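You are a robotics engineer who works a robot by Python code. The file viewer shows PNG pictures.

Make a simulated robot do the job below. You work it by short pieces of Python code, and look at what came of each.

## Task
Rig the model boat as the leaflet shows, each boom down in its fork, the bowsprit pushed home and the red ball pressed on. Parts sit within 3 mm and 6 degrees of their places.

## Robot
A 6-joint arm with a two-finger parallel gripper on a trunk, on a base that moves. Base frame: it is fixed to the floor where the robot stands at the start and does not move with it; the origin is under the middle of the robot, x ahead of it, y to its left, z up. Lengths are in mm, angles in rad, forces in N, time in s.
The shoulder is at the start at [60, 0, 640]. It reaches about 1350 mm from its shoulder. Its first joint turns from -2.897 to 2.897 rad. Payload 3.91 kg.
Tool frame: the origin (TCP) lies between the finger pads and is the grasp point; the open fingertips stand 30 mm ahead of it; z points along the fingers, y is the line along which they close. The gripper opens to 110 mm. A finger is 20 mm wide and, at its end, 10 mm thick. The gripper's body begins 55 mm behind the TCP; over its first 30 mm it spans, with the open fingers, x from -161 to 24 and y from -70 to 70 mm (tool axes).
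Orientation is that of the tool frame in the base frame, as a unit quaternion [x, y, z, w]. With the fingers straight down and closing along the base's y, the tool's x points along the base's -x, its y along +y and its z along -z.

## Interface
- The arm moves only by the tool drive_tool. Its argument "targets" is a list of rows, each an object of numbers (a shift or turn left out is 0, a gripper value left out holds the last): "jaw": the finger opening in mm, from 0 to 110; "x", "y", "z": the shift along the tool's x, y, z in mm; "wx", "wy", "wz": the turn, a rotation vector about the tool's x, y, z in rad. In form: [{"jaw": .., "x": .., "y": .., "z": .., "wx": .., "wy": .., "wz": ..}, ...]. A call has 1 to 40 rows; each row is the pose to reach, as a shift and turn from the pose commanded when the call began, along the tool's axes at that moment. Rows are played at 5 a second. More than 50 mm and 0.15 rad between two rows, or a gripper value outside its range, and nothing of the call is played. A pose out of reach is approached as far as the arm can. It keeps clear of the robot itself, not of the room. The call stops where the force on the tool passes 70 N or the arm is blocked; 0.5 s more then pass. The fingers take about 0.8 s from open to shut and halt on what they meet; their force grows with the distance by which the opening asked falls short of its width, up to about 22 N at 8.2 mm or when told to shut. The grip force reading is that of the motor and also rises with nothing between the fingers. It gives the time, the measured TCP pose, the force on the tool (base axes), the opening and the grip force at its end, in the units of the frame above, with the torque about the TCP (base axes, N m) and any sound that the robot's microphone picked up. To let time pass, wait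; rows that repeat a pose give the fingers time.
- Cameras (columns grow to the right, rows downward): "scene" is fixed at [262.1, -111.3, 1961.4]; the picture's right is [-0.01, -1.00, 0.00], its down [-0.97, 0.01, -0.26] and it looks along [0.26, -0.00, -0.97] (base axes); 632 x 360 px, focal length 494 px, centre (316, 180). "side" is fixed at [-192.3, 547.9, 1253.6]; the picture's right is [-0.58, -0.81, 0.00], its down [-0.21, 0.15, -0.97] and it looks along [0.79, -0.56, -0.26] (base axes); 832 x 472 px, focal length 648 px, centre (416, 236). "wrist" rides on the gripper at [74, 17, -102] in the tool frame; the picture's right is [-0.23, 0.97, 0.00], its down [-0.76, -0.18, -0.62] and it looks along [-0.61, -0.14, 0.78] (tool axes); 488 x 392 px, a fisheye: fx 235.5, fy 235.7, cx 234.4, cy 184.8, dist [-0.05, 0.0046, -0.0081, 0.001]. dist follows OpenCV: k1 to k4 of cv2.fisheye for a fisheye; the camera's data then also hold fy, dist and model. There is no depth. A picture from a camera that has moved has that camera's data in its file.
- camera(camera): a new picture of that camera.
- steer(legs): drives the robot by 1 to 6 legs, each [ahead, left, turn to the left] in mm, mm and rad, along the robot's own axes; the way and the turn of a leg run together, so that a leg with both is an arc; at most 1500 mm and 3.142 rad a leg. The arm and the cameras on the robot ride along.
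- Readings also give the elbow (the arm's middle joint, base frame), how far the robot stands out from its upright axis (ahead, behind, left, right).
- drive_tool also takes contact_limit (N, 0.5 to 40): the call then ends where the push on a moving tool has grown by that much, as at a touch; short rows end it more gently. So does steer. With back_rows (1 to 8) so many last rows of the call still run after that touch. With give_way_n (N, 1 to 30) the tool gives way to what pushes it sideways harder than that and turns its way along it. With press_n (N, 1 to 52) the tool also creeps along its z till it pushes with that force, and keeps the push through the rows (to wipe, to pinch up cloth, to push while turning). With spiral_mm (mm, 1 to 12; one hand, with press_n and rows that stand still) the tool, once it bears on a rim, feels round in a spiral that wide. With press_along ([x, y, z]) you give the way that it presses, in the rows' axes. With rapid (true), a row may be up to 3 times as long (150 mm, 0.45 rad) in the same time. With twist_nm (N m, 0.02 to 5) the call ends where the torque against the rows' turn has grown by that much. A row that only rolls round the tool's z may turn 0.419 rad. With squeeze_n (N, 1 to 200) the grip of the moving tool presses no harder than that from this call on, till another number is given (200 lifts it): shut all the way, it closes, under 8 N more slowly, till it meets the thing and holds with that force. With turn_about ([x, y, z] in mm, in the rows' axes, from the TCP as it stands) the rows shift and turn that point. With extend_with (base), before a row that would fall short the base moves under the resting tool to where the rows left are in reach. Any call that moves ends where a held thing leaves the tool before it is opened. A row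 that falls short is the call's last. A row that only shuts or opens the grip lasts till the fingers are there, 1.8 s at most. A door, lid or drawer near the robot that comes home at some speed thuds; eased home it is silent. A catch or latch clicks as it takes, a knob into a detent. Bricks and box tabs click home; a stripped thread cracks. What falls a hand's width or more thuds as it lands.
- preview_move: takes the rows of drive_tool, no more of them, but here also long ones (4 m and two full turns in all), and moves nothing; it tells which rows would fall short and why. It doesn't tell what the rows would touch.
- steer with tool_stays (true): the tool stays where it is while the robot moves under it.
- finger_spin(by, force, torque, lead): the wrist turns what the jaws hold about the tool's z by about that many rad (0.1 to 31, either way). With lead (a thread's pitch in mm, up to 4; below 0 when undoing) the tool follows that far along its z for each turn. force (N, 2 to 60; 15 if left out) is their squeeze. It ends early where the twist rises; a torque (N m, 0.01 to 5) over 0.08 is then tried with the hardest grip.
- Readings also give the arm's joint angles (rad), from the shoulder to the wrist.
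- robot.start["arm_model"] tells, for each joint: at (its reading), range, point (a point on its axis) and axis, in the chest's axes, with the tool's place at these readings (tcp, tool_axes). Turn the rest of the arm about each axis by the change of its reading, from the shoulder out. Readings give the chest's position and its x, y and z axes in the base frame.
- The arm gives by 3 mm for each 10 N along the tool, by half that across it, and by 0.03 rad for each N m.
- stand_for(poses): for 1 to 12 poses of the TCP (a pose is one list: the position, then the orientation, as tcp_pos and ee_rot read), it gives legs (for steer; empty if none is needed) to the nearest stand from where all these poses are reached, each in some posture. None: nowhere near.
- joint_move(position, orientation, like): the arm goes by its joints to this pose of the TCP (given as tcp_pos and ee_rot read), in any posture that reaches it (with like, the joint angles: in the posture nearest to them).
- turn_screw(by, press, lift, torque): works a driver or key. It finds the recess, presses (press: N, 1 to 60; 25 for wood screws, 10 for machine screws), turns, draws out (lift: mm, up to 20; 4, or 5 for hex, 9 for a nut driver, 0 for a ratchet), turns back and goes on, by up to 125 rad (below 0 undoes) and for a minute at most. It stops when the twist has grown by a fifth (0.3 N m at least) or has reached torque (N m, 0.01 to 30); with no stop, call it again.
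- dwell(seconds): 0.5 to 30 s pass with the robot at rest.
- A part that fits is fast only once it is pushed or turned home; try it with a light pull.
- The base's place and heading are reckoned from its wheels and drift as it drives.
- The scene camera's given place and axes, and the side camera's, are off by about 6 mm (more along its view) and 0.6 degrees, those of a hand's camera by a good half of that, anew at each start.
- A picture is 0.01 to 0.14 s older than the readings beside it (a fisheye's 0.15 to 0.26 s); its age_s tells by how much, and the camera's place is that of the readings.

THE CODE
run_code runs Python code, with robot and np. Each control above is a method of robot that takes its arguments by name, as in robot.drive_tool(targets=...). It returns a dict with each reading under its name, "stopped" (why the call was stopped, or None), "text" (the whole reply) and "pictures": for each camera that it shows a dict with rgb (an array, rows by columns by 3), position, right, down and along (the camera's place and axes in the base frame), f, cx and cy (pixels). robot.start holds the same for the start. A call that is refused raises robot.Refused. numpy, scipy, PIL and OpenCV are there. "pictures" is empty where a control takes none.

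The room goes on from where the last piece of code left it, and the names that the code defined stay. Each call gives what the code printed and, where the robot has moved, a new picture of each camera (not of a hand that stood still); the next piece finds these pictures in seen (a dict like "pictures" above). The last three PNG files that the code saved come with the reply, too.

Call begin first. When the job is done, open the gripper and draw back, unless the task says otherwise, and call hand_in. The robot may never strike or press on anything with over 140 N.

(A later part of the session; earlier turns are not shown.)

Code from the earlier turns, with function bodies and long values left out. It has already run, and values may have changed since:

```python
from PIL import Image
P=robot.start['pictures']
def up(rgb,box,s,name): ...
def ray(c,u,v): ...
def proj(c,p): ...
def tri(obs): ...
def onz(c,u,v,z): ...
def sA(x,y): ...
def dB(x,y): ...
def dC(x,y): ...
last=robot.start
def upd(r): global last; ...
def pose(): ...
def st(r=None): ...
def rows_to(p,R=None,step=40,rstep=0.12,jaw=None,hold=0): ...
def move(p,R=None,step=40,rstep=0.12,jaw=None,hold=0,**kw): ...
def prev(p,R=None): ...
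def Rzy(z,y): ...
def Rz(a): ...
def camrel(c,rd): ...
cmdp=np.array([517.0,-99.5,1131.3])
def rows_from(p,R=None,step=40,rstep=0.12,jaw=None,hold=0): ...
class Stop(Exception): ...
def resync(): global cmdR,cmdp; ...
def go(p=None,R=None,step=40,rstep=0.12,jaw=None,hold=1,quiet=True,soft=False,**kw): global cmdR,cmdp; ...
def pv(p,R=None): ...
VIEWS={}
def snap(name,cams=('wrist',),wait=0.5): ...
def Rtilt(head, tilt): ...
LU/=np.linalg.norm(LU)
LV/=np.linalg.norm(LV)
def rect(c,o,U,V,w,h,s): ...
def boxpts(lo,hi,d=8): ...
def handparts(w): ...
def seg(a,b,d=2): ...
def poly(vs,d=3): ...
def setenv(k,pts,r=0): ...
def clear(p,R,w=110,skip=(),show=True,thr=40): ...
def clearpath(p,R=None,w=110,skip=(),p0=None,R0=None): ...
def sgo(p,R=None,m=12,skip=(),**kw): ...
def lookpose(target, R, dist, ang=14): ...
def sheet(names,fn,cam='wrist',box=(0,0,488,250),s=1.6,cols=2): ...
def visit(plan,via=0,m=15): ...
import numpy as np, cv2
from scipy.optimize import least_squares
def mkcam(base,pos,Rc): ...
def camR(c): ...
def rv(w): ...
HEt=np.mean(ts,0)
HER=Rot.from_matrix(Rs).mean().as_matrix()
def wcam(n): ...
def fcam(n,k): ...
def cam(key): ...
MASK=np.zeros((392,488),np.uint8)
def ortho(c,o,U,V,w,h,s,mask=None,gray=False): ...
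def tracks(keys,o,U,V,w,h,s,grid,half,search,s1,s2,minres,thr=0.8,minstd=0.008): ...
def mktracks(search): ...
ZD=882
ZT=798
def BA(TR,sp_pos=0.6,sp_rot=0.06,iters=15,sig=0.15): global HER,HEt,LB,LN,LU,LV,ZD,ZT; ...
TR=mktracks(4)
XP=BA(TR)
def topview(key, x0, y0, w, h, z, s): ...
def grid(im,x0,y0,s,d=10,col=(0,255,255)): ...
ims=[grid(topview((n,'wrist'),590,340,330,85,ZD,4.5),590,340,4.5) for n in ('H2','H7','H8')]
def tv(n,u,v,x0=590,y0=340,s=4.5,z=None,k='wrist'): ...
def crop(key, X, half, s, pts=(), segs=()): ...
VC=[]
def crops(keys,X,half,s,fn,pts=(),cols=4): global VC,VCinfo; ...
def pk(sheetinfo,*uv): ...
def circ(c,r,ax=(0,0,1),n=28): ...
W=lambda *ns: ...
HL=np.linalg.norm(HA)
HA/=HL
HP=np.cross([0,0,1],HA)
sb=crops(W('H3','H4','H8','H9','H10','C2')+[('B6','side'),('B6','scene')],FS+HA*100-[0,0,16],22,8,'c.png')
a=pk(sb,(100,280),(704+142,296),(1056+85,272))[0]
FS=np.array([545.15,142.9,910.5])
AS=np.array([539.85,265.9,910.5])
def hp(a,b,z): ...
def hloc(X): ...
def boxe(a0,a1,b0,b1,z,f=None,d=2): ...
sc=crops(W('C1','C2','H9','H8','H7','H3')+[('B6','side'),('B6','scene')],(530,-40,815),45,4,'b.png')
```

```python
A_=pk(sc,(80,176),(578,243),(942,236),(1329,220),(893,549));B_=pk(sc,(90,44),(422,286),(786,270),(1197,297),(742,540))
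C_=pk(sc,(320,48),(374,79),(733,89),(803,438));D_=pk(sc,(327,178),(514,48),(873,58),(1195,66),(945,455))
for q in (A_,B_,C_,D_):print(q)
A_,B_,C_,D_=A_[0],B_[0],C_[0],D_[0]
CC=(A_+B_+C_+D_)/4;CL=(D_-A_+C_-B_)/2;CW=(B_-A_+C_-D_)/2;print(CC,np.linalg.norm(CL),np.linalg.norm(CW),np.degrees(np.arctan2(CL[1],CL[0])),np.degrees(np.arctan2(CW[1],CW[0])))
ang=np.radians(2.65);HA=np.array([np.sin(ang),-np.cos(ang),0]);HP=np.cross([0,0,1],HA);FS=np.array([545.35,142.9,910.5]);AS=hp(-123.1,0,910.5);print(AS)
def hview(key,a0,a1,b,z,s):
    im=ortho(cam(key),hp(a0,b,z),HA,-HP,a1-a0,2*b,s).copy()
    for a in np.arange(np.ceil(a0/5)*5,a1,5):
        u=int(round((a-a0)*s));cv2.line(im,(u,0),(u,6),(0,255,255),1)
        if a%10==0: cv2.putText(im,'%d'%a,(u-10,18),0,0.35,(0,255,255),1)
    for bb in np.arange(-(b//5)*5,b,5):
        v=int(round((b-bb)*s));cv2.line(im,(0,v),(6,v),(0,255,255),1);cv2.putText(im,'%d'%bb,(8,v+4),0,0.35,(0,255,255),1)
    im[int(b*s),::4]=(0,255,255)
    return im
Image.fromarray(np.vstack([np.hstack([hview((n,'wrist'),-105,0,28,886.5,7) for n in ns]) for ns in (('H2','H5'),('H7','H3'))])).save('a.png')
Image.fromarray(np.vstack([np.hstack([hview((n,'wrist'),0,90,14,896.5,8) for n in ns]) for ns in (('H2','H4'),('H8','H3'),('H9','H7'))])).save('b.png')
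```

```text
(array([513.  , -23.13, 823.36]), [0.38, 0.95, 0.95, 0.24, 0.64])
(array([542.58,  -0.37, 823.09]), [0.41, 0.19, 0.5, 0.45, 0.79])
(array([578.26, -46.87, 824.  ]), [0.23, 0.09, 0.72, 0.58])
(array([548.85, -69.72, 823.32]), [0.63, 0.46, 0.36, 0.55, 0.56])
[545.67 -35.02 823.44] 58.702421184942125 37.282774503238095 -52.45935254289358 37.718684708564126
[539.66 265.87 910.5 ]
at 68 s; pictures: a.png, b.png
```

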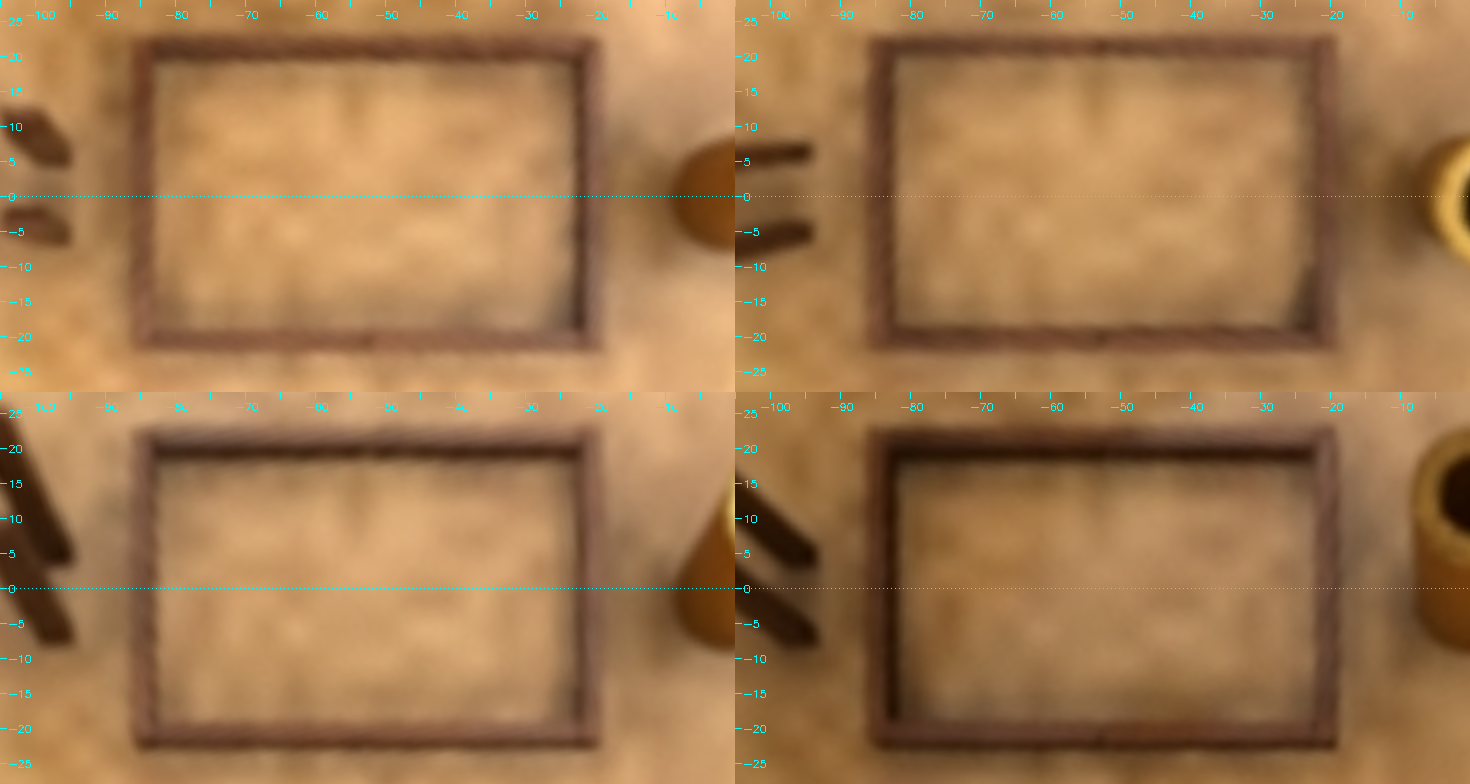

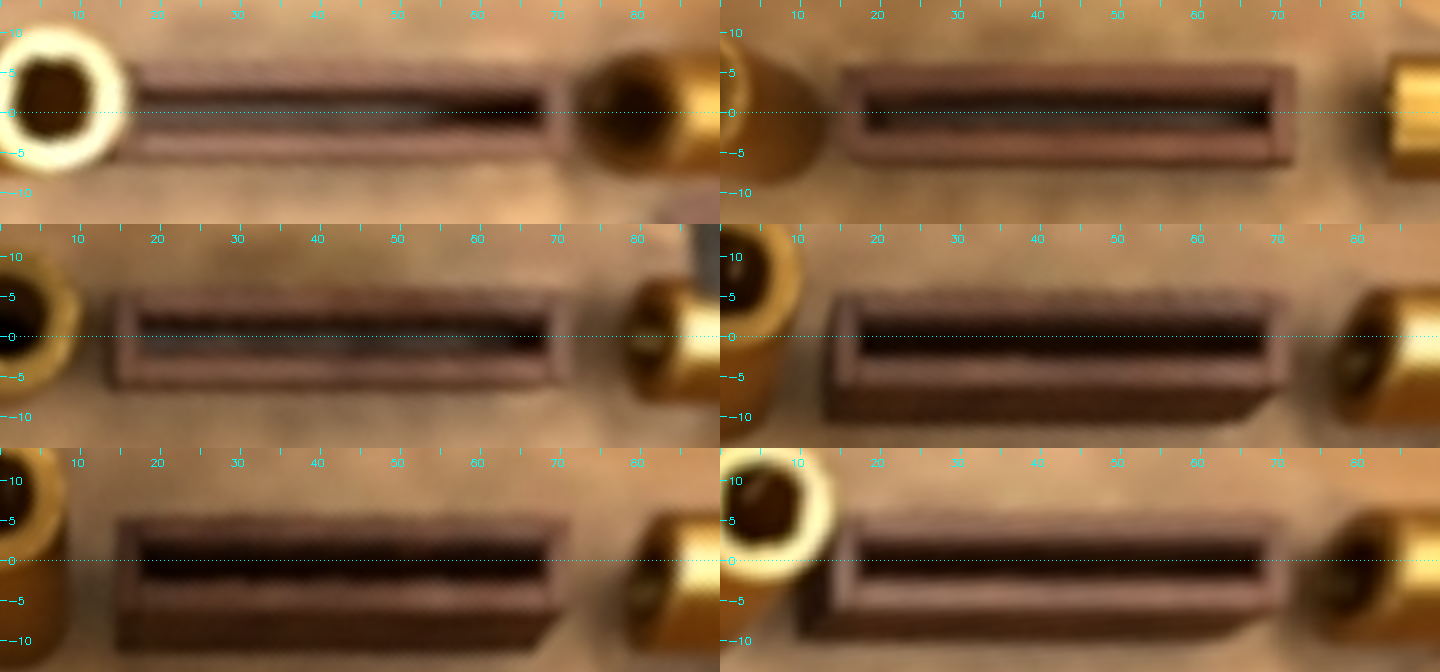

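```python
PL={0:(14,1.5,1.2,6,0.25,0.8),1:(7,2,0.8,4,0.45,0.8),2:(22,1,1.2,7,0.3,0.75)}
def patch(c,g,X,typ,ext,mask):
    half,s,s1,s2,_,_=PL[typ];U,V=(LU,LV) if typ==0 else (np.array([1.,0,0]),np.array([0,1.,0]))
    n=int((half+ext)*s);m=int(2*s2*s);t=np.arange(-n-m,n+m+1)/s
    pts=X+t[None,:,None]*U+t[:,None,None]*V;mp=proj(c,pts).astype(np.float32)
    im=cv2.remap(g,mp[...,0],mp[...,1],cv2.INTER_CUBIC);ok=cv2.remap(mask,mp[...,0],mp[...,1],cv2.INTER_NEAREST).astype(np.float32)
    G=lambda sg: cv2.GaussianBlur(im*ok,(0,0),sg*s)/(cv2.GaussianBlur(ok,(0,0),sg*s)+1e-6)
    return ((G(s1)-G(s2))*ok)[m:-m,m:-m].astype(np.float32),ok[m:-m,m:-m],U,V
gray=lambda c: np.log(c['rgb'].astype(np.float32).mean(2)+25)
GC={}
LM=[]
for t,X in zip(TR,XP):
    typ=t[2]
    if typ==1 and abs(X[2]-ZD)>0.7 or typ==2 and abs(X[2]-ZT)>1.5: continue
    ob=[(k,px) for k,px,_ in t[1] if k[1]=='wrist' and np.linalg.norm(proj(cam(k),X)-px)<0.25]
    if len(ob)<3: continue
    k=ob[0][0];c=cam(k)
    if k not in GC: GC[k]=gray(c)
    T,ok,U,V=patch(c,GC[k],X,typ,0,MASK)
    gy,gx=np.gradient(T);A=np.array([[(gx*gx).sum(),(gx*gy).sum()],[(gx*gy).sum(),(gy*gy).sum()]]);ev,evec=np.linalg.eigh(A)
    LM.append((X.copy(),typ,T,evec@np.diag(np.sqrt(ev/ev[1]))@evec.T))
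print(len(LM),[sum(l[1]==i for l in LM) for i in range(3)])
MASK2=np.zeros((392,488),np.uint8);cv2.circle(MASK2,(234,185),236,1,-1)
cv2.fillPoly(MASK2,[np.array([(0,391),(60,300),(78,240),(90,230),(230,217),(408,181),(420,200),(425,245),(487,391)])],0)
def fmask(w):
    m=MASK2.copy();c=mkcam(P['wrist'],HEt,HER)
    for sg in (1,-1):
        for lo,hi in (((-11,w/2-1,-2),(11,w/2+11,31)),((-13,w/2-1,-55),(13,w/2+17,2))):
            px=proj(c,boxpts(lo,hi,10)*[1,sg,1]);cv2.fillConvexPoly(m,cv2.convexHull(px.astype(np.int32)),0)
    return m
def locate(name,types=(0,1,2),search=4,store=True,verbose=True,spos=1.0,srot=0.15):
    v=VIEWS[name];c=wcam(name);g=gray(c);mask=fmask(v['jaw']);obs=[]
    for X,typ,T,Wp in LM:
        if typ not in types: continue
        if (X-c['position'])@c['along']<0: continue
        px=proj(c,X)
        if not(0<=px[0]<488 and 0<=px[1]<392) or not mask[int(px[1]),int(px[0])]: continue
        half,s,_,_,mr,thr=PL[typ]
        I,ok,U,V=patch(c,g,X,typ,search,mask);J=np.stack([proj(c,X+U)-px,proj(c,X+V)-px],1)
        if np.linalg.svd(J)[1][1]<mr: continue
        r=cv2.matchTemplate(I,T,cv2.TM_CCOEFF_NORMED);j,i=np.unravel_index(r.argmax(),r.shape);S=r.shape[0]//2
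        if r[j,i]<thr or min(i,j)<1 or max(i,j)>=2*S or ok[j:j+T.shape[0],i:i+T.shape[1]].mean()<0.98: continue
        gq=np.array([r[j,i+1]-r[j,i-1],r[j+1,i]-r[j-1,i]])/2;hxy=(r[j+1,i+1]+r[j-1,i-1]-r[j+1,i-1]-r[j-1,i+1])/4
        Hq=np.array([[r[j,i+1]+r[j,i-1]-2*r[j,i],hxy],[hxy,r[j+1,i]+r[j-1,i]-2*r[j,i]]]);d=-np.linalg.solve(Hq-1e-9*np.eye(2),gq)
        if np.abs(d).max()>1.5: continue
        Wm=Wp@np.linalg.inv(J);Wm/=np.linalg.svd(Wm)[1][0]
        obs.append((X,proj(c,X+U*(i-S+d[0])/s+V*(j-S+d[1])/s),Wm,typ))
    if len(obs)<6: print(name,'too few',len(obs)); return None
    Xs=np.array([o[0] for o in obs]);ps=np.array([o[1] for o in obs]);Ws=np.array([o[2] for o in obs]);ty=np.array([o[3] for o in obs])
    def f(x):
        R=rv(x[3:]/1000)@v['cmdR'];cc=mkcam(c,v['cmdp']+x[:3]+R@HEt,R@HER)
        return np.einsum('nij,nj->ni',Ws,proj(cc,Xs)-ps)
    w=np.ones(len(obs));x=np.zeros(6)
    for cs in (3,1,0.5,0.3,0.25,0.25):
        sol=least_squares(lambda x:np.concatenate([(f(x)*w[:,None]).ravel()/0.25,x[:3]/spos,x[3:]/(np.radians(srot)*1000)]),x);x=sol.x
        e=np.linalg.norm(f(x),axis=1);w=1/np.sqrt(1+(e/cs)**2)
    sd=np.sqrt(np.diag(np.linalg.inv(sol.jac.T@sol.jac)))
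    if store: v['ep']=v['cmdp']+x[:3];v['eR']=rv(x[3:]/1000)@v['cmdR']
    if verbose: print(name,'inl',[(int(((ty==i)&(e<0.4)).sum()),int((ty==i).sum())) for i in range(3)],'dp',x[:3].round(2),'dr',np.degrees(x[3:]/1000).round(2),'sd',sd[:3].round(2))
    return x
def look(name,cams=('wrist','side','scene'),**kw):
    v=snap(name,cams); locate(name,**kw); return v
# exact hull model for clearance
aa=np.arange(-190,115,3.);hw=np.interp(aa,[-190,-150,-100,-50,0,40,80,114],[27,36,42,44,41,33,19,3])
setenv('hull',np.vstack([seg(hp(a,-w_,z),hp(a,w_,z),3) for a,w_ in zip(aa,hw) for z in (882.5,872)]+[np.array([hp(*q) for q in boxpts((-150,-47,800),(75,47,816),5)])]))
def cyl(c0,c1,r):
    c0=np.array(c0,float);c1=np.array(c1,float)
    return np.vstack([circ(c,r,c1-c0+[0,0,1e-6],16) for c in seg(c0,c1,3)])
hb=lambda lo,hi: np.array([hp(*q) for q in boxpts(lo,hi,2)])
setenv('hullfit',np.vstack([cyl(hp(0,0,882),FS,8.3),cyl(hp(-123.1,0,882),AS,8.3),cyl(hp(84.5,0,890.5),hp(106.7,0,890.5),8),hb((14,-6,882),(72,6,896.5)),hb((-101,-8,882),(-94,8,921)),hb((-184,-8,882),(-177,8,921)),hb((-86.3,-22.5,882),(-19,22.5,886.5))]))
Rc=Rtilt(-52.35,0)
sgo([480,-500,1130]);sgo([480,-200,1130],Rtilt(0,0));sgo([CC[0],CC[1],960],Rc);sgo([CC[0],CC[1],900],Rc,jaw=60)
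v=look('C3')
go(jaw=0,hold=5);v=look('F0');st()
def toolov(name,fn,pts,box=(130,60,330,240),s=6,world=()):
    im=np.array(Image.fromarray(VIEWS[name]['wrist']['rgb'][box[1]:box[3],box[0]:box[2]]).resize(((box[2]-box[0])*s,(box[3]-box[1])*s),Image.BICUBIC))
    c=mkcam(P['wrist'],HEt,HER)
    for cc,ps,col in ((c,pts,(0,255,255)),(wcam(name),world,(0,255,0))):
      for p in ps:
        for q in np.atleast_2d(proj(cc,p)):
            q=(q-box[:2]+0.5)*s-0.5;cv2.circle(im,(int(q[0]*16),int(q[1]*16)),14,col,-1,cv2.LINE_AA,4)
    if fn: Image.fromarray(im).save(fn)
    return im
def fedges(w):
    o=[]
    for sg in (1,-1):
        for y in (w/2,w/2+10): o+=[seg((10,sg*y,0),(10,sg*y,30),1.5)]
        o+=[seg((10,sg*w/2,30),(10,sg*(w/2+10),30),1.5),seg((10,sg*w/2,30),(-10,sg*w/2,30),1.5),seg((10,sg*w/2,-50),(10,sg*w/2,0),1.5)]
    return o
toolov('F0','a.png',fedges(VIEWS['F0']['jaw']))
toolov('C3','b.png',fedges(VIEWS['C3']['jaw']),world=[seg(A_,B_),seg(B_,C_),seg(C_,D_),seg(D_,A_)],box=(110,40,350,240),s=5)
```

```text
413 [134, 214, 65]
C3 inl [(13, 14), (0, 0), (12, 13)] dp [ 0.51 -0.96 -0.47] dr [-0.06  0.03 -0.05] sd [0.25 0.31 0.2 ]
F0 inl [(13, 13), (0, 0), (14, 17)] dp [ 0.33 -1.1  -0.59] dr [-0.11  0.11 -0.04] sd [0.23 0.31 0.19]
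t 78.4 pos [546.7, -36.1, 899.1] q [0.442, 0.897, -0.002, 0.0] F [-0.2, -0.2, -0.1] T [0.0, 0.01, 0.02] w 0.1 ff 17.0 stop None
    mean force: [-0.56, 0.18, -0.21]
at 78 s; pictures: scene, wrist, side, a.png, b.png
```

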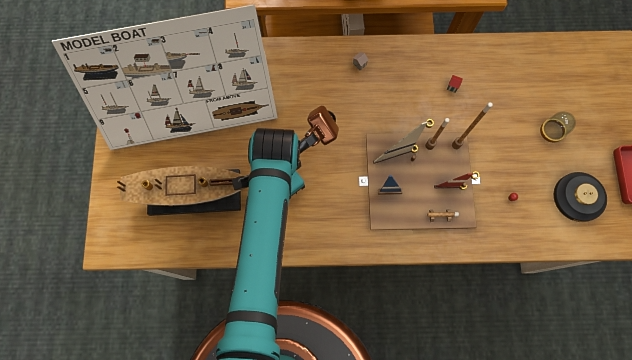

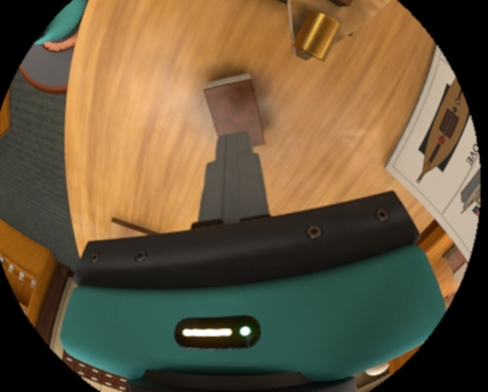

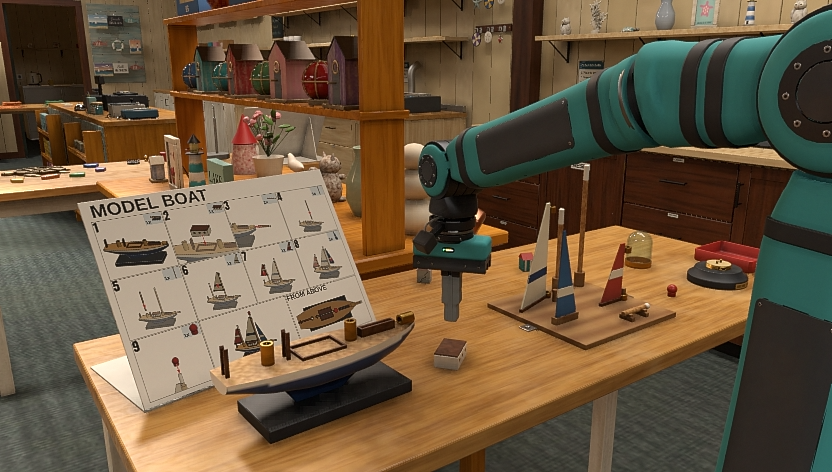

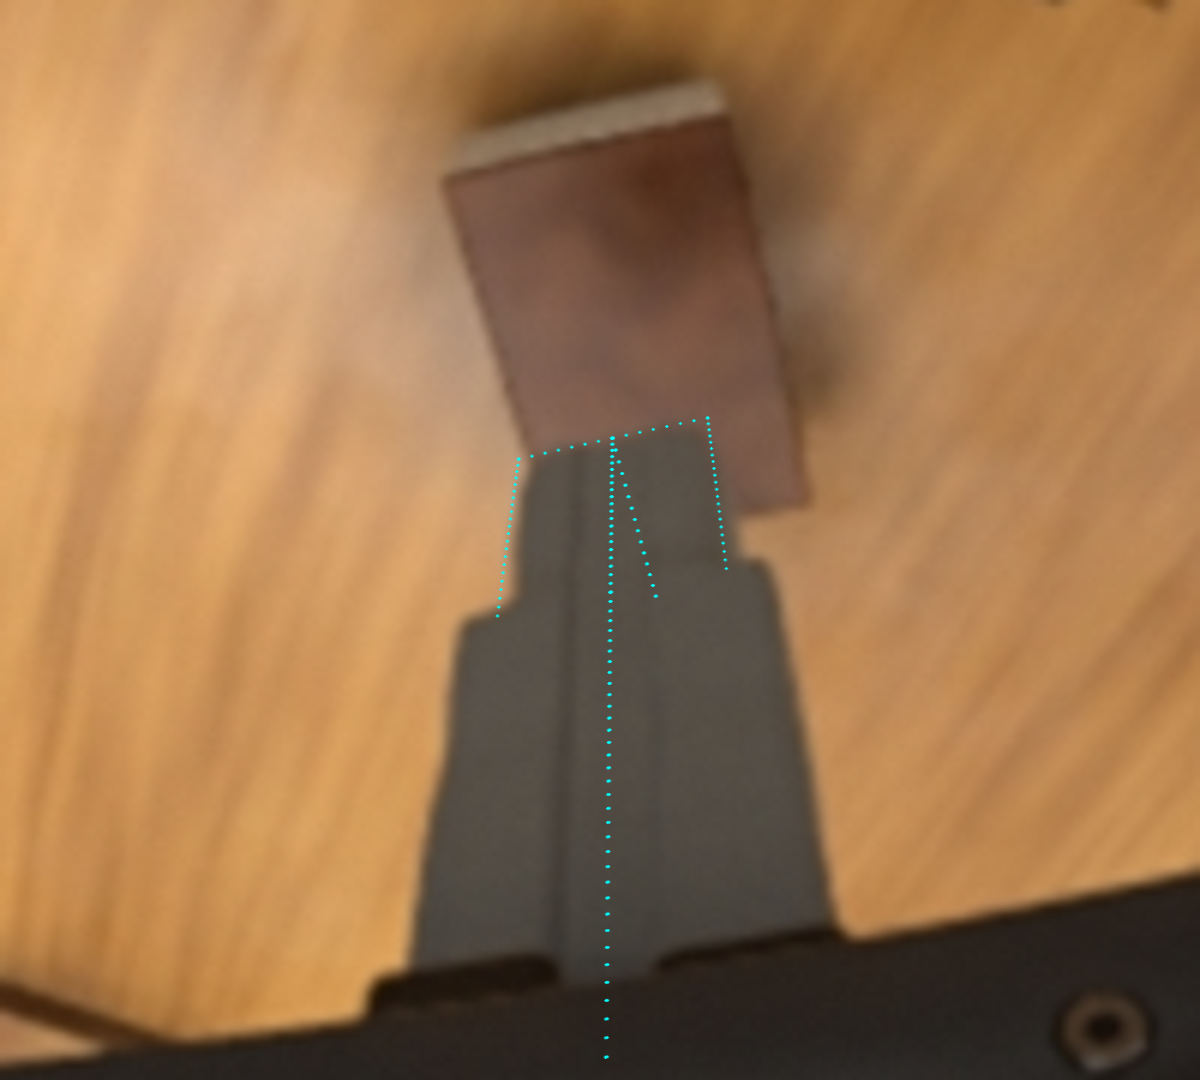

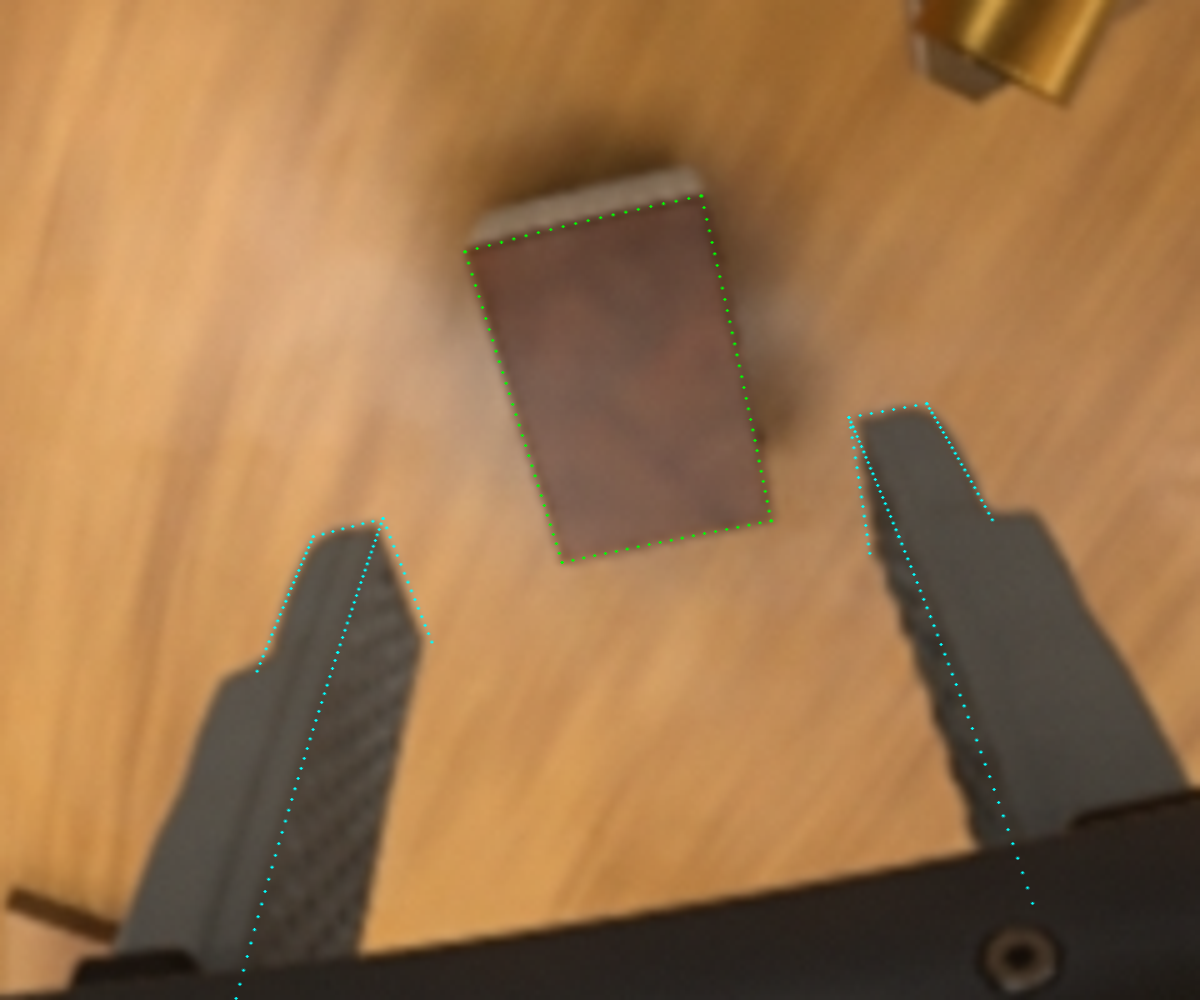

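```python
go(jaw=56,hold=3)
print(clearpath([CC[0],CC[1],838.5],w=56,skip=('cabin','table')))
go([CC[0]-0.2,CC[1]+0.6,839],step=15,contact_limit=6)
v=look('C4')
go(jaw=0,hold=6,squeeze_n=12,quiet=False)
v=look('C5')
go(cmdp+[0,0,20],step=8,quiet=False)
v=look('C6')
def to_tool(name,X):
    v=VIEWS[name];return (np.array(X)-v.get('ep',v['cmdp']))@v.get('eR',v['cmdR'])
ct=to_tool('C4',np.array([A_,B_,C_,D_]));print(ct,ct.mean(0))
Image.fromarray(np.hstack([toolov(n,None,[seg(ct[i],ct[(i+1)%4]) for i in range(4)],box=(160,70,310,230),s=5) for n in ('C4','C6')])).save('a.png')
```

```text
24.2
C4 inl [(4, 4), (0, 0), (7, 8)] dp [ 0.17 -0.19 -0.24] dr [-0.03  0.11  0.02] sd [0.23 0.31 0.17]
err [-0.1 -1.3  1. ] [-0.15 -0.05 -0.11]
t 85.8 pos [545.4, -35.7, 840.0] q [0.442, 0.897, -0.001, 0.001] F [-0.6, 0.1, -0.2] T [0.02, -0.02, -0.02] w 37.7 ff 10.7 stop None
    mean force: [0.16, 0.01, 0.2]
    joints allow a turn about the tool's z of: [2.094, -3.84]
C5 inl [(4, 4), (0, 0), (5, 7)] dp [-0.03 -0.27 -0.06] dr [ 0.02 -0.08 -0.06] sd [0.28 0.33 0.19]
err [ 1.1  1.2 -0.3] [-0.15 -0.05 -0.11]
t 87.4 pos [546.6, -33.2, 858.7] q [0.442, 0.897, -0.001, 0.001] F [0.1, 0.0, 0.3] T [-0.03, 0.02, -0.01] w 37.7 ff 10.4 stop None
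    joints allow a turn about the tool's z of: [2.094, -3.84]
C6 inl [(6, 7), (0, 0), (8, 9)] dp [0.08 0.18 0.08] dr [ 0.   -0.07 -0.02] sd [0.24 0.32 0.19]
[[ 29.02 -18.79  15.45]
 [ 28.97  18.53  15.65]
 [-29.64  18.36  14.7 ]
 [-29.76 -18.88  15.44]] [-0.35 -0.2  15.31]
at 88 s; pictures: scene, wrist, side, a.png
```

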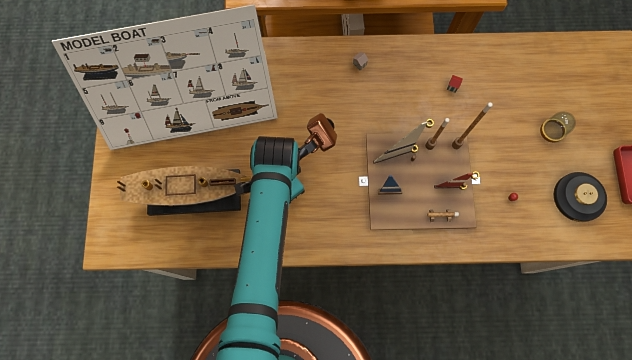

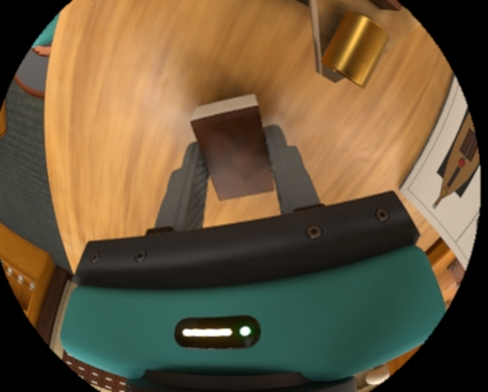

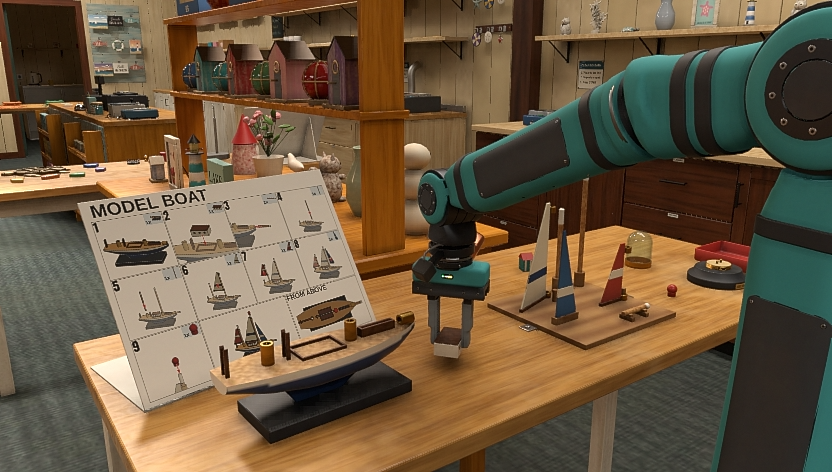

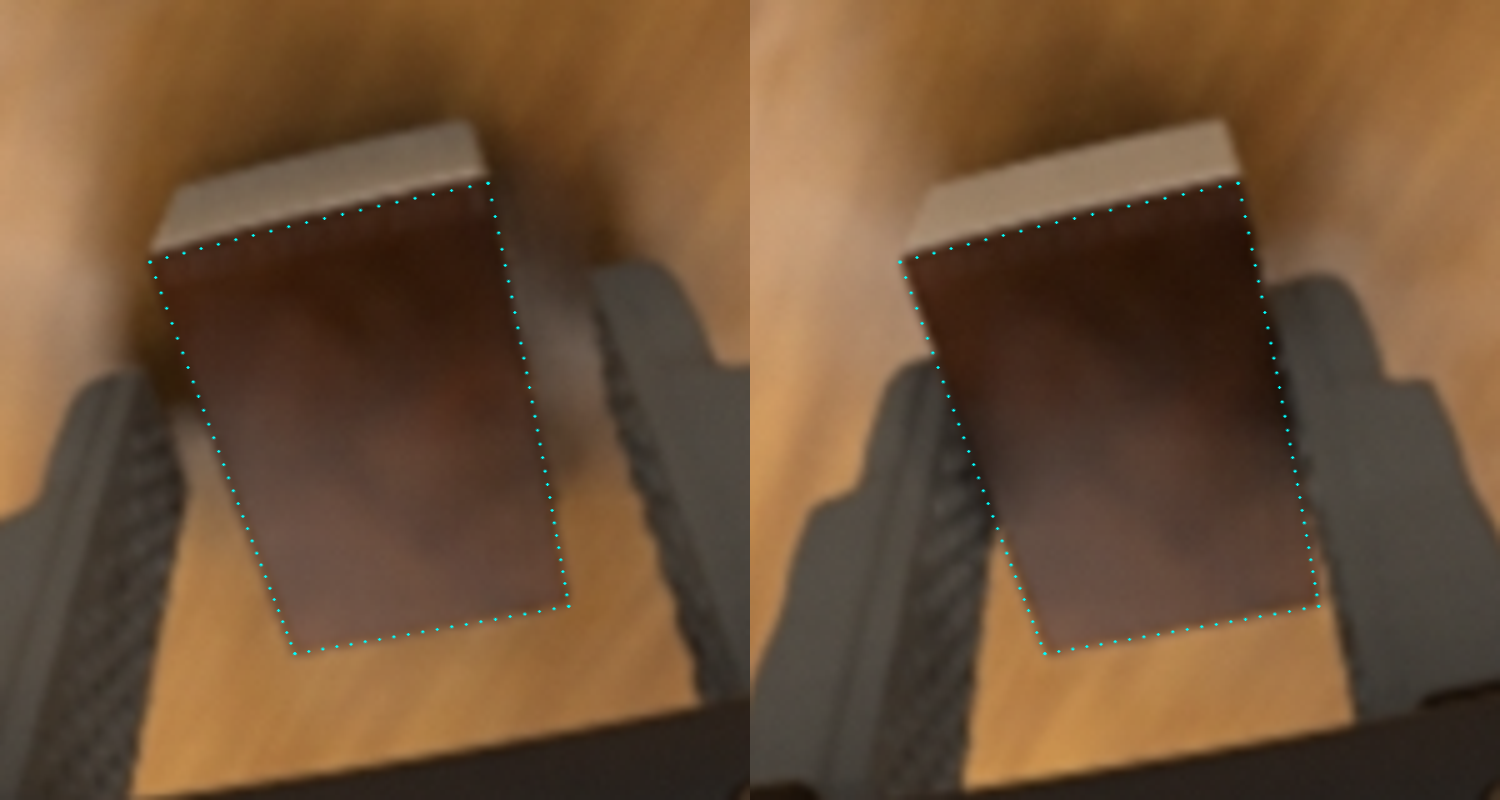

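```python
setenv('cabin',None)
HD=np.degrees(np.arctan2(HA[1],HA[0]));print(HD)
Rp=Rtilt(HD,0)
sgo([cmdp[0],cmdp[1],985])
tgt=hp(-52.7,0.25,921.05)-Rp@np.array([-0.3,0,0])
sgo([tgt[0],tgt[1],985],Rp)
v=look('C7')
```

```text
-87.35
C7 inl [(67, 67), (51, 67), (8, 9)] dp [-0.35  0.8  -0.07] dr [-0.05  0.2  -0.04] sd [0.09 0.11 0.15]
at 92 s; pictures: scene, wrist, side
```

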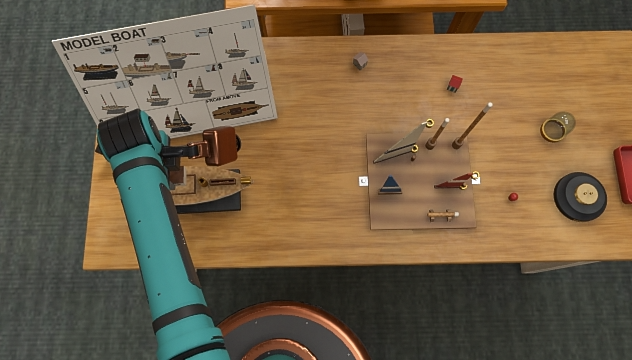

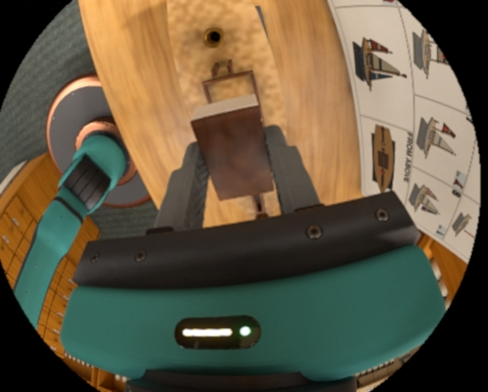

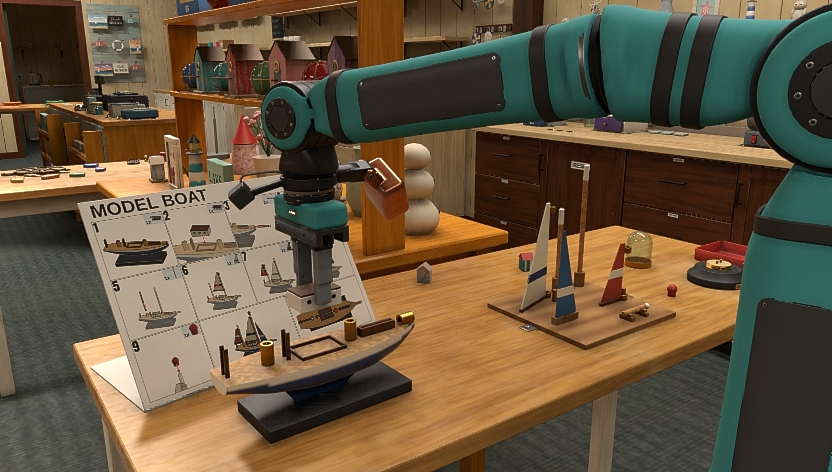

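```python
go([tgt[0],tgt[1],929],step=15,contact_limit=4)
v=look('C8'); locate('C8',types=(1,),store=False)
print('tcp in hull',hloc(v['ep']))
bot=ct.copy();bot[:,2]=38.5;bot[:,1]=np.sign(bot[:,1])*18.8
toolov('C8','a.png',[seg(bot[i],bot[(i+1)%4]) for i in range(4)],box=(150,30,320,200),s=6,world=[boxe(-83.2,-22.2,-19.3,19.7,886.5),circ(AS,8)])
```

```text
C8 inl [(44, 44), (27, 43), (6, 6)] dp [-0.53 -0.06  0.22] dr [-0.05  0.2  -0.05] sd [0.06 0.07 0.13]
C8 inl [(0, 0), (27, 44), (0, 0)] dp [-0.63 -0.11  0.45] dr [ 0.04 -0.03  0.04] sd [0.14 0.11 0.18]
tcp in hull [-52.96  -0.28 929.22]
at 95 s; pictures: scene, wrist, side, a.png
```

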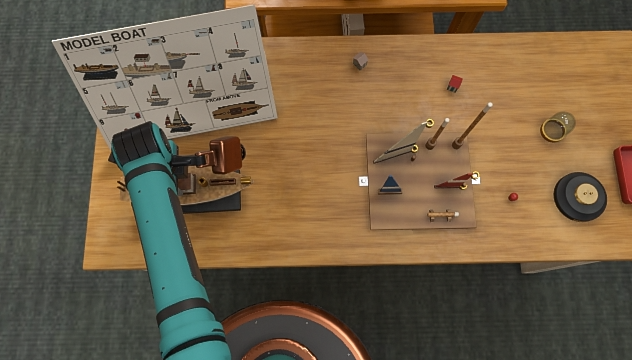

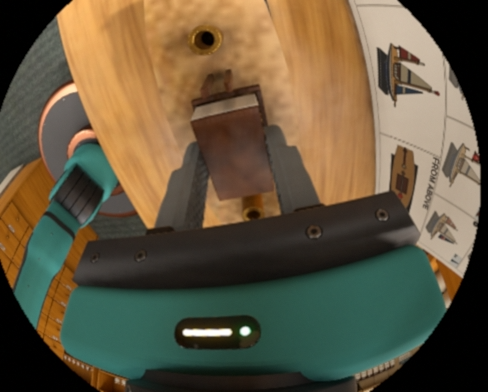

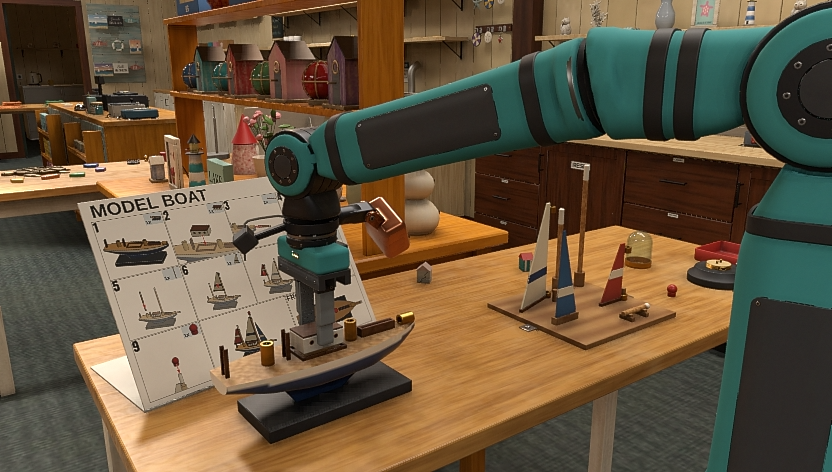

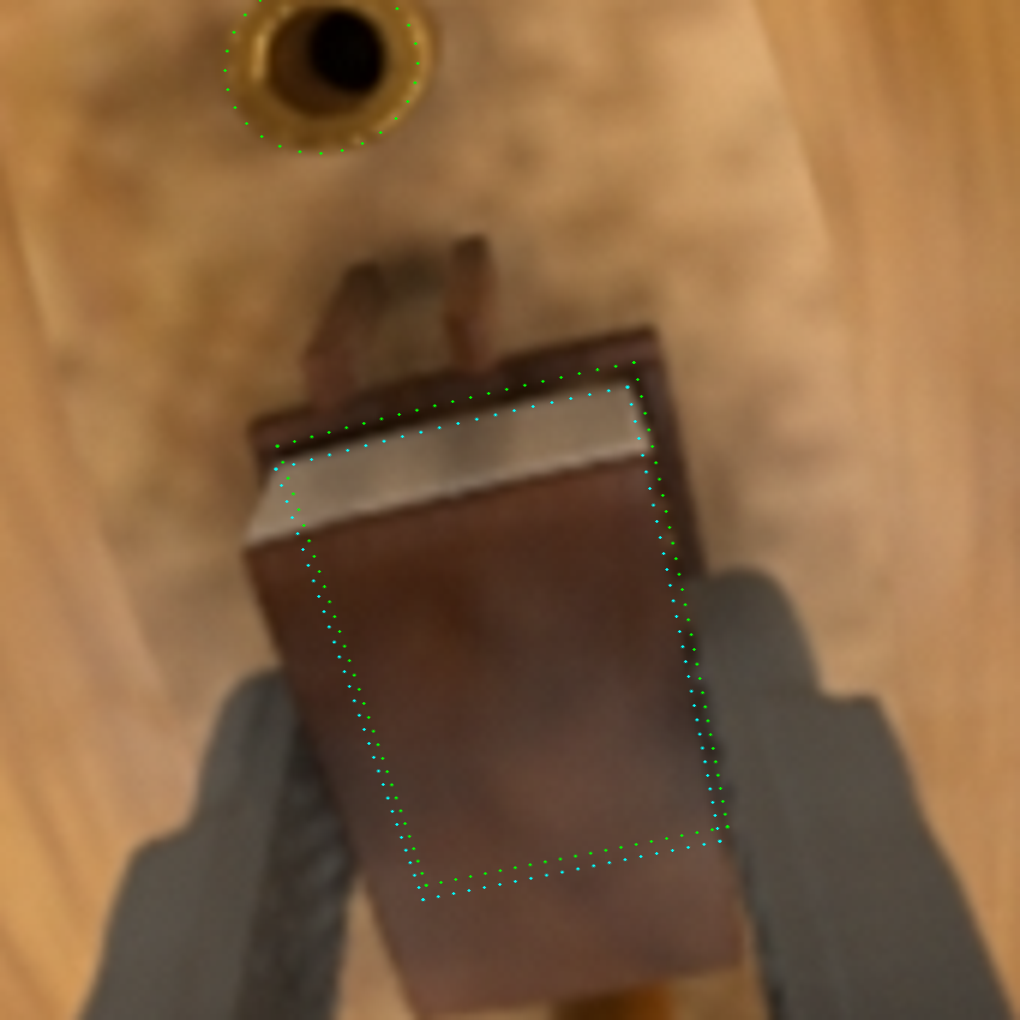

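```python
def F(t=0.6):
    r=upd(robot.dwell(seconds=t));return np.array(r['mean force'])
go(cmdp+[0.55,0,-1.5],step=2)
f0=F();print(f0)
for z in (925,923,921.5,920.5,919.8):
    go([cmdp[0],cmdp[1],z],step=1.5);f=F();print(z,(f-f0).round(1),last['tcp_pos'])
    if f[2]-f0[2]>2.5 or np.linalg.norm((f-f0)[:2])>3: break
v=look('C9');print(hloc(v['ep']))
```

```text
[-0.17  0.   -0.16]
925 [-0.2  0.1  0. ] [544.2, 195.5, 926.1]
923 [ 0.2 -0.1 -0.1] [543.3, 197.1, 923.8]
921.5 [ 0.5  0.3 -0. ] [543.9, 195.4, 921.2]
920.5 [ 0.2 -0.2  1.5] [544.5, 196.9, 920.8]
919.8 [ 0.3 -0.1  2.4] [544.5, 196.9, 920.8]
C9 inl [(40, 40), (22, 41), (5, 6)] dp [-0.53  0.57  1.29] dr [-0.1   0.11 -0.04] sd [0.05 0.07 0.13]
[-53.56   0.3  921.09]
at 103 s; pictures: scene, wrist, side
```

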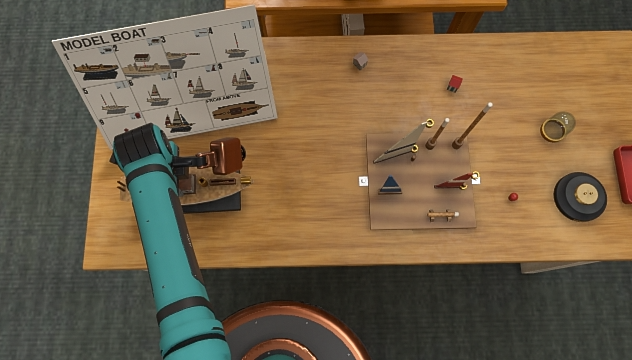

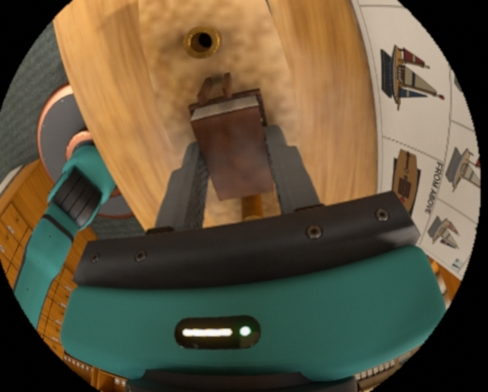

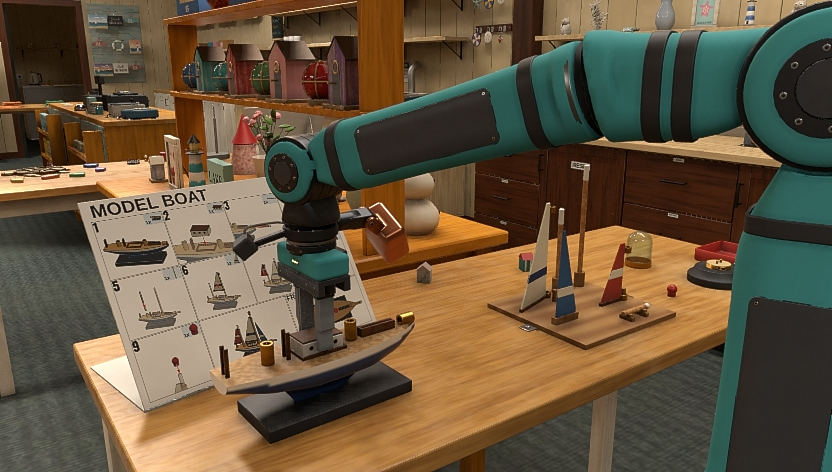

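```python
go(cmdp+[0,0,0.8]);go(jaw=52,hold=4);go(cmdp+[0,0,65],step=20);go(jaw=110,hold=3)
setenv('cabin',hb((-82.5,-19,882),(-23,19,905.6)))
v=look('C10')
crops(W('C10')+[('C10','side')],hp(-52.7,0,895),45,7,'a.png',[boxe(-82,-23.4,-18.5,18.9,905.6)],cols=2)
sb=crops(W('B1','B2','B3','B4','B5','B6')+[('C10','side'),('C10','scene')],(478,-410,822),45,4,'b.png')
```

```text
C10 inl [(54, 54), (63, 110), (3, 4)] dp [0.02 0.36 0.2 ] dr [-0.16  0.32 -0.05] sd [0.08 0.12 0.12]
at 108 s; pictures: scene, wrist, side, a.png, b.png
```

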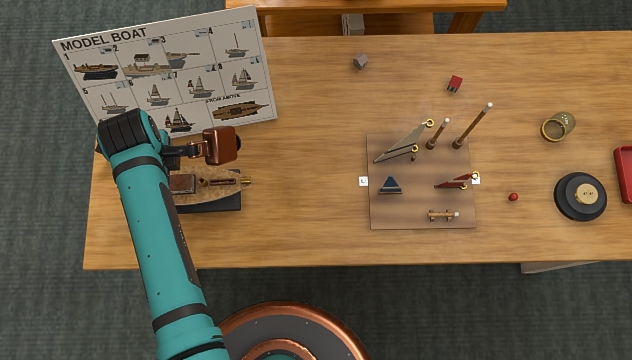

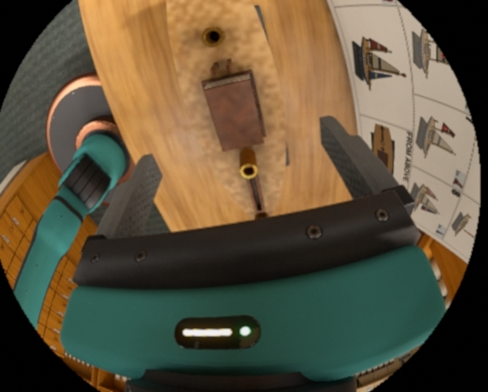

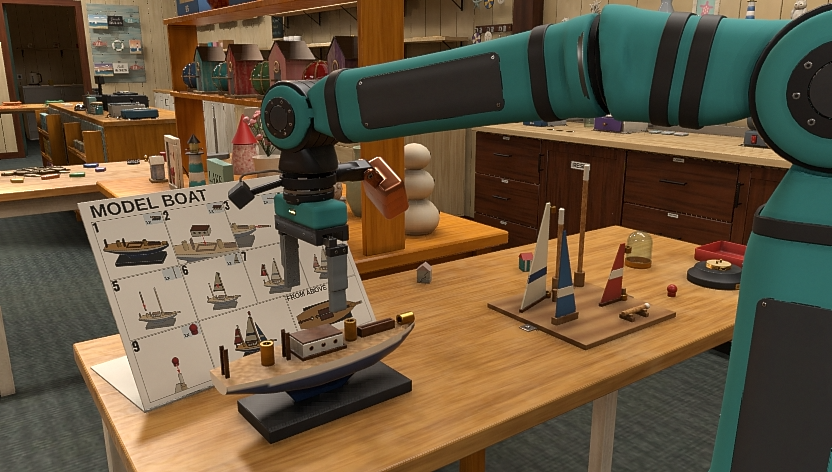

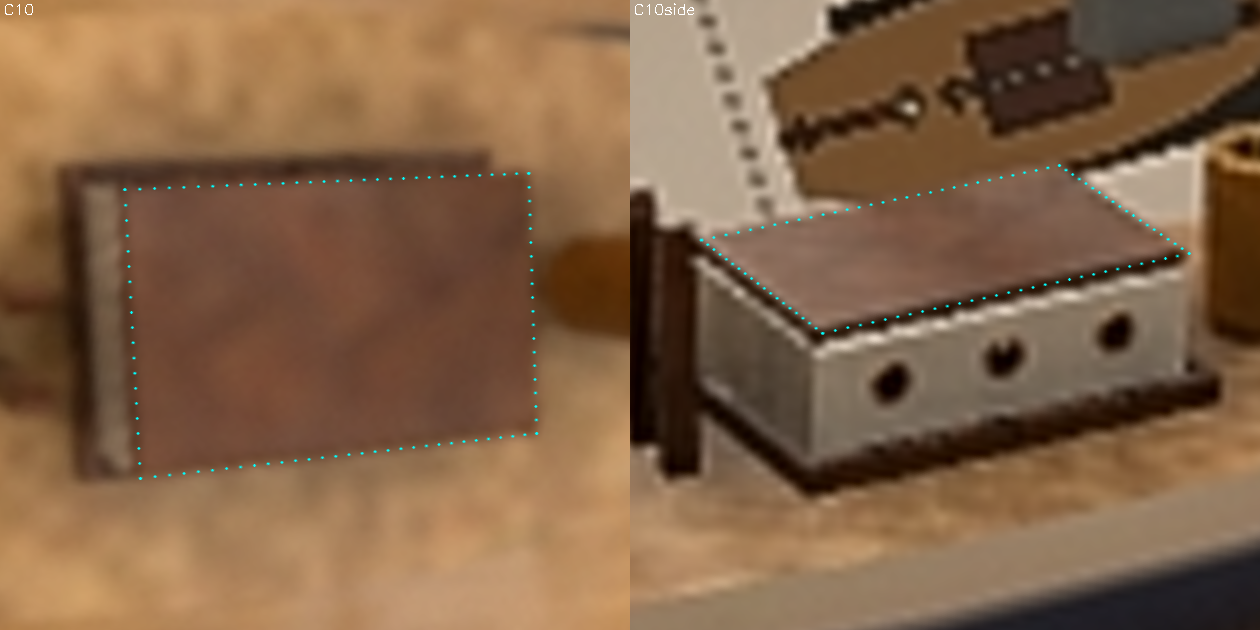

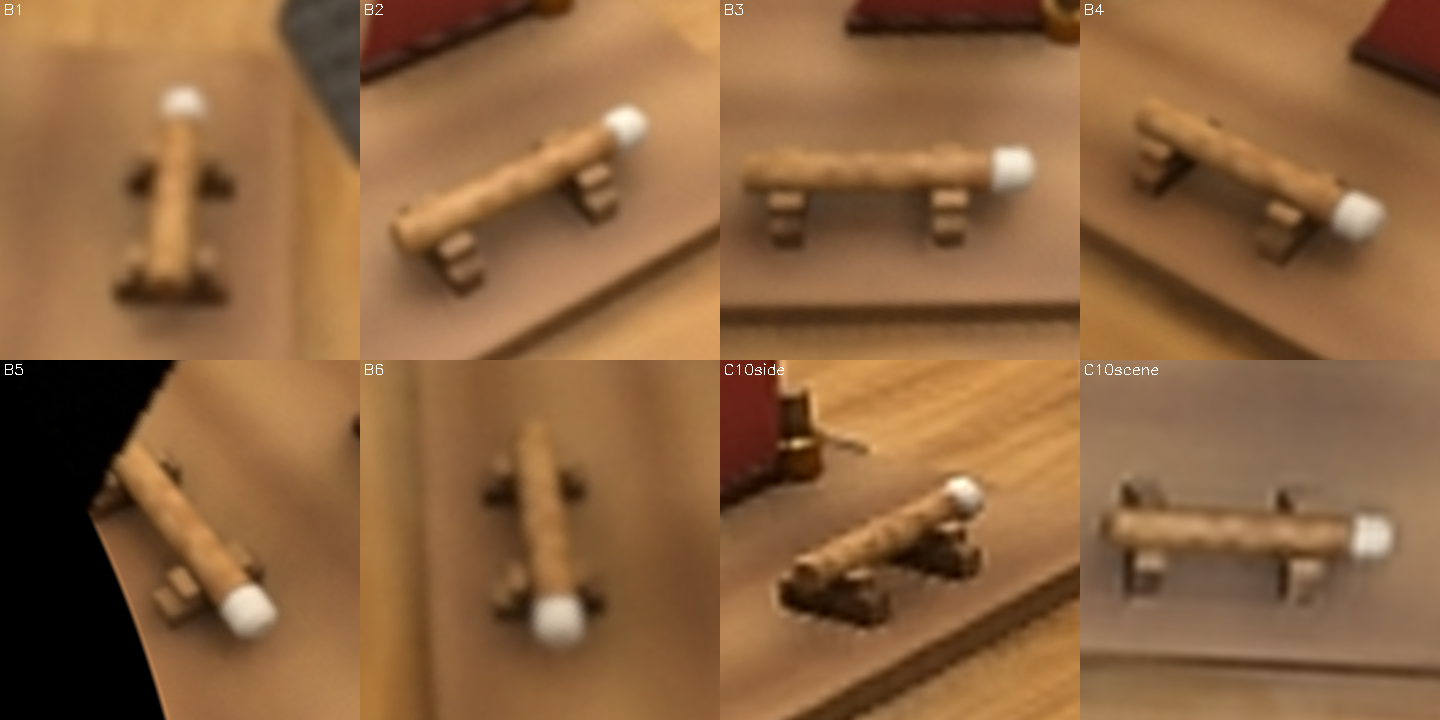

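```python
Wc=pk(sb,(183,103),(626,125),(1013,169),(1357,215),(248,610),(558,620),(965,496),(1372,537));print('white',Wc)
Be=pk(sb,(171,284),(400,234),(742,174),(1143,114),(531,425),(800,575),(1103,526));print('butt',Be)
d=Wc[0]-Be[0];print(np.linalg.norm(d),np.degrees(np.arcsin(d[2]/np.linalg.norm(d))),np.degrees(np.arctan2(d[1],d[0])))
print('rest1',pk(sb,(455,245),(786,200),(1153,152),(1146,563)),pk(sb,(463,273),(786,228),(1148,174)))
print('rest2',pk(sb,(594,177),(950,198),(1286,212),(185,580),(1305,568)),pk(sb,(601,204),(949,226),(1277,241),(171,603)))
s1=crops(W('B1','B2','B4','B5','B6','C1')+[('C10','side'),('C10','scene')],(555,-440,870),75,2.4,'a.png')
s2=crops(W('B1','B2','B4','B6','C1','H8')+[('C10','side'),('C10','scene')],(630,-330,900),110,1.7,'b.png')
```

```text
white (array([ 479.08, -438.13,  825.13]), [0.22, 0.47, 0.3, 0.6, 0.56, 0.69, 1.38, 0.44])
butt (array([ 479.06, -370.36,  824.2 ]), [1.46, 1.35, 0.6, 0.86, 0.49, 1.01, 1.11])
67.7731900173129 0.7834425134184685 -89.98845665003759
rest1 (array([ 471.15, -381.36,  821.96]), [0.46, 0.81, 0.66, 0.64]) (array([ 468.1 , -381.28,  815.5 ]), [0.2, 0.34, 0.19])
rest2 (array([ 471.77, -421.82,  822.45]), [0.67, 0.4, 0.44, 0.78, 0.51]) (array([ 468.25, -421.84,  815.56]), [0.62, 0.27, 0.26, 0.49])
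at 108 s; pictures: a.png, b.png
```

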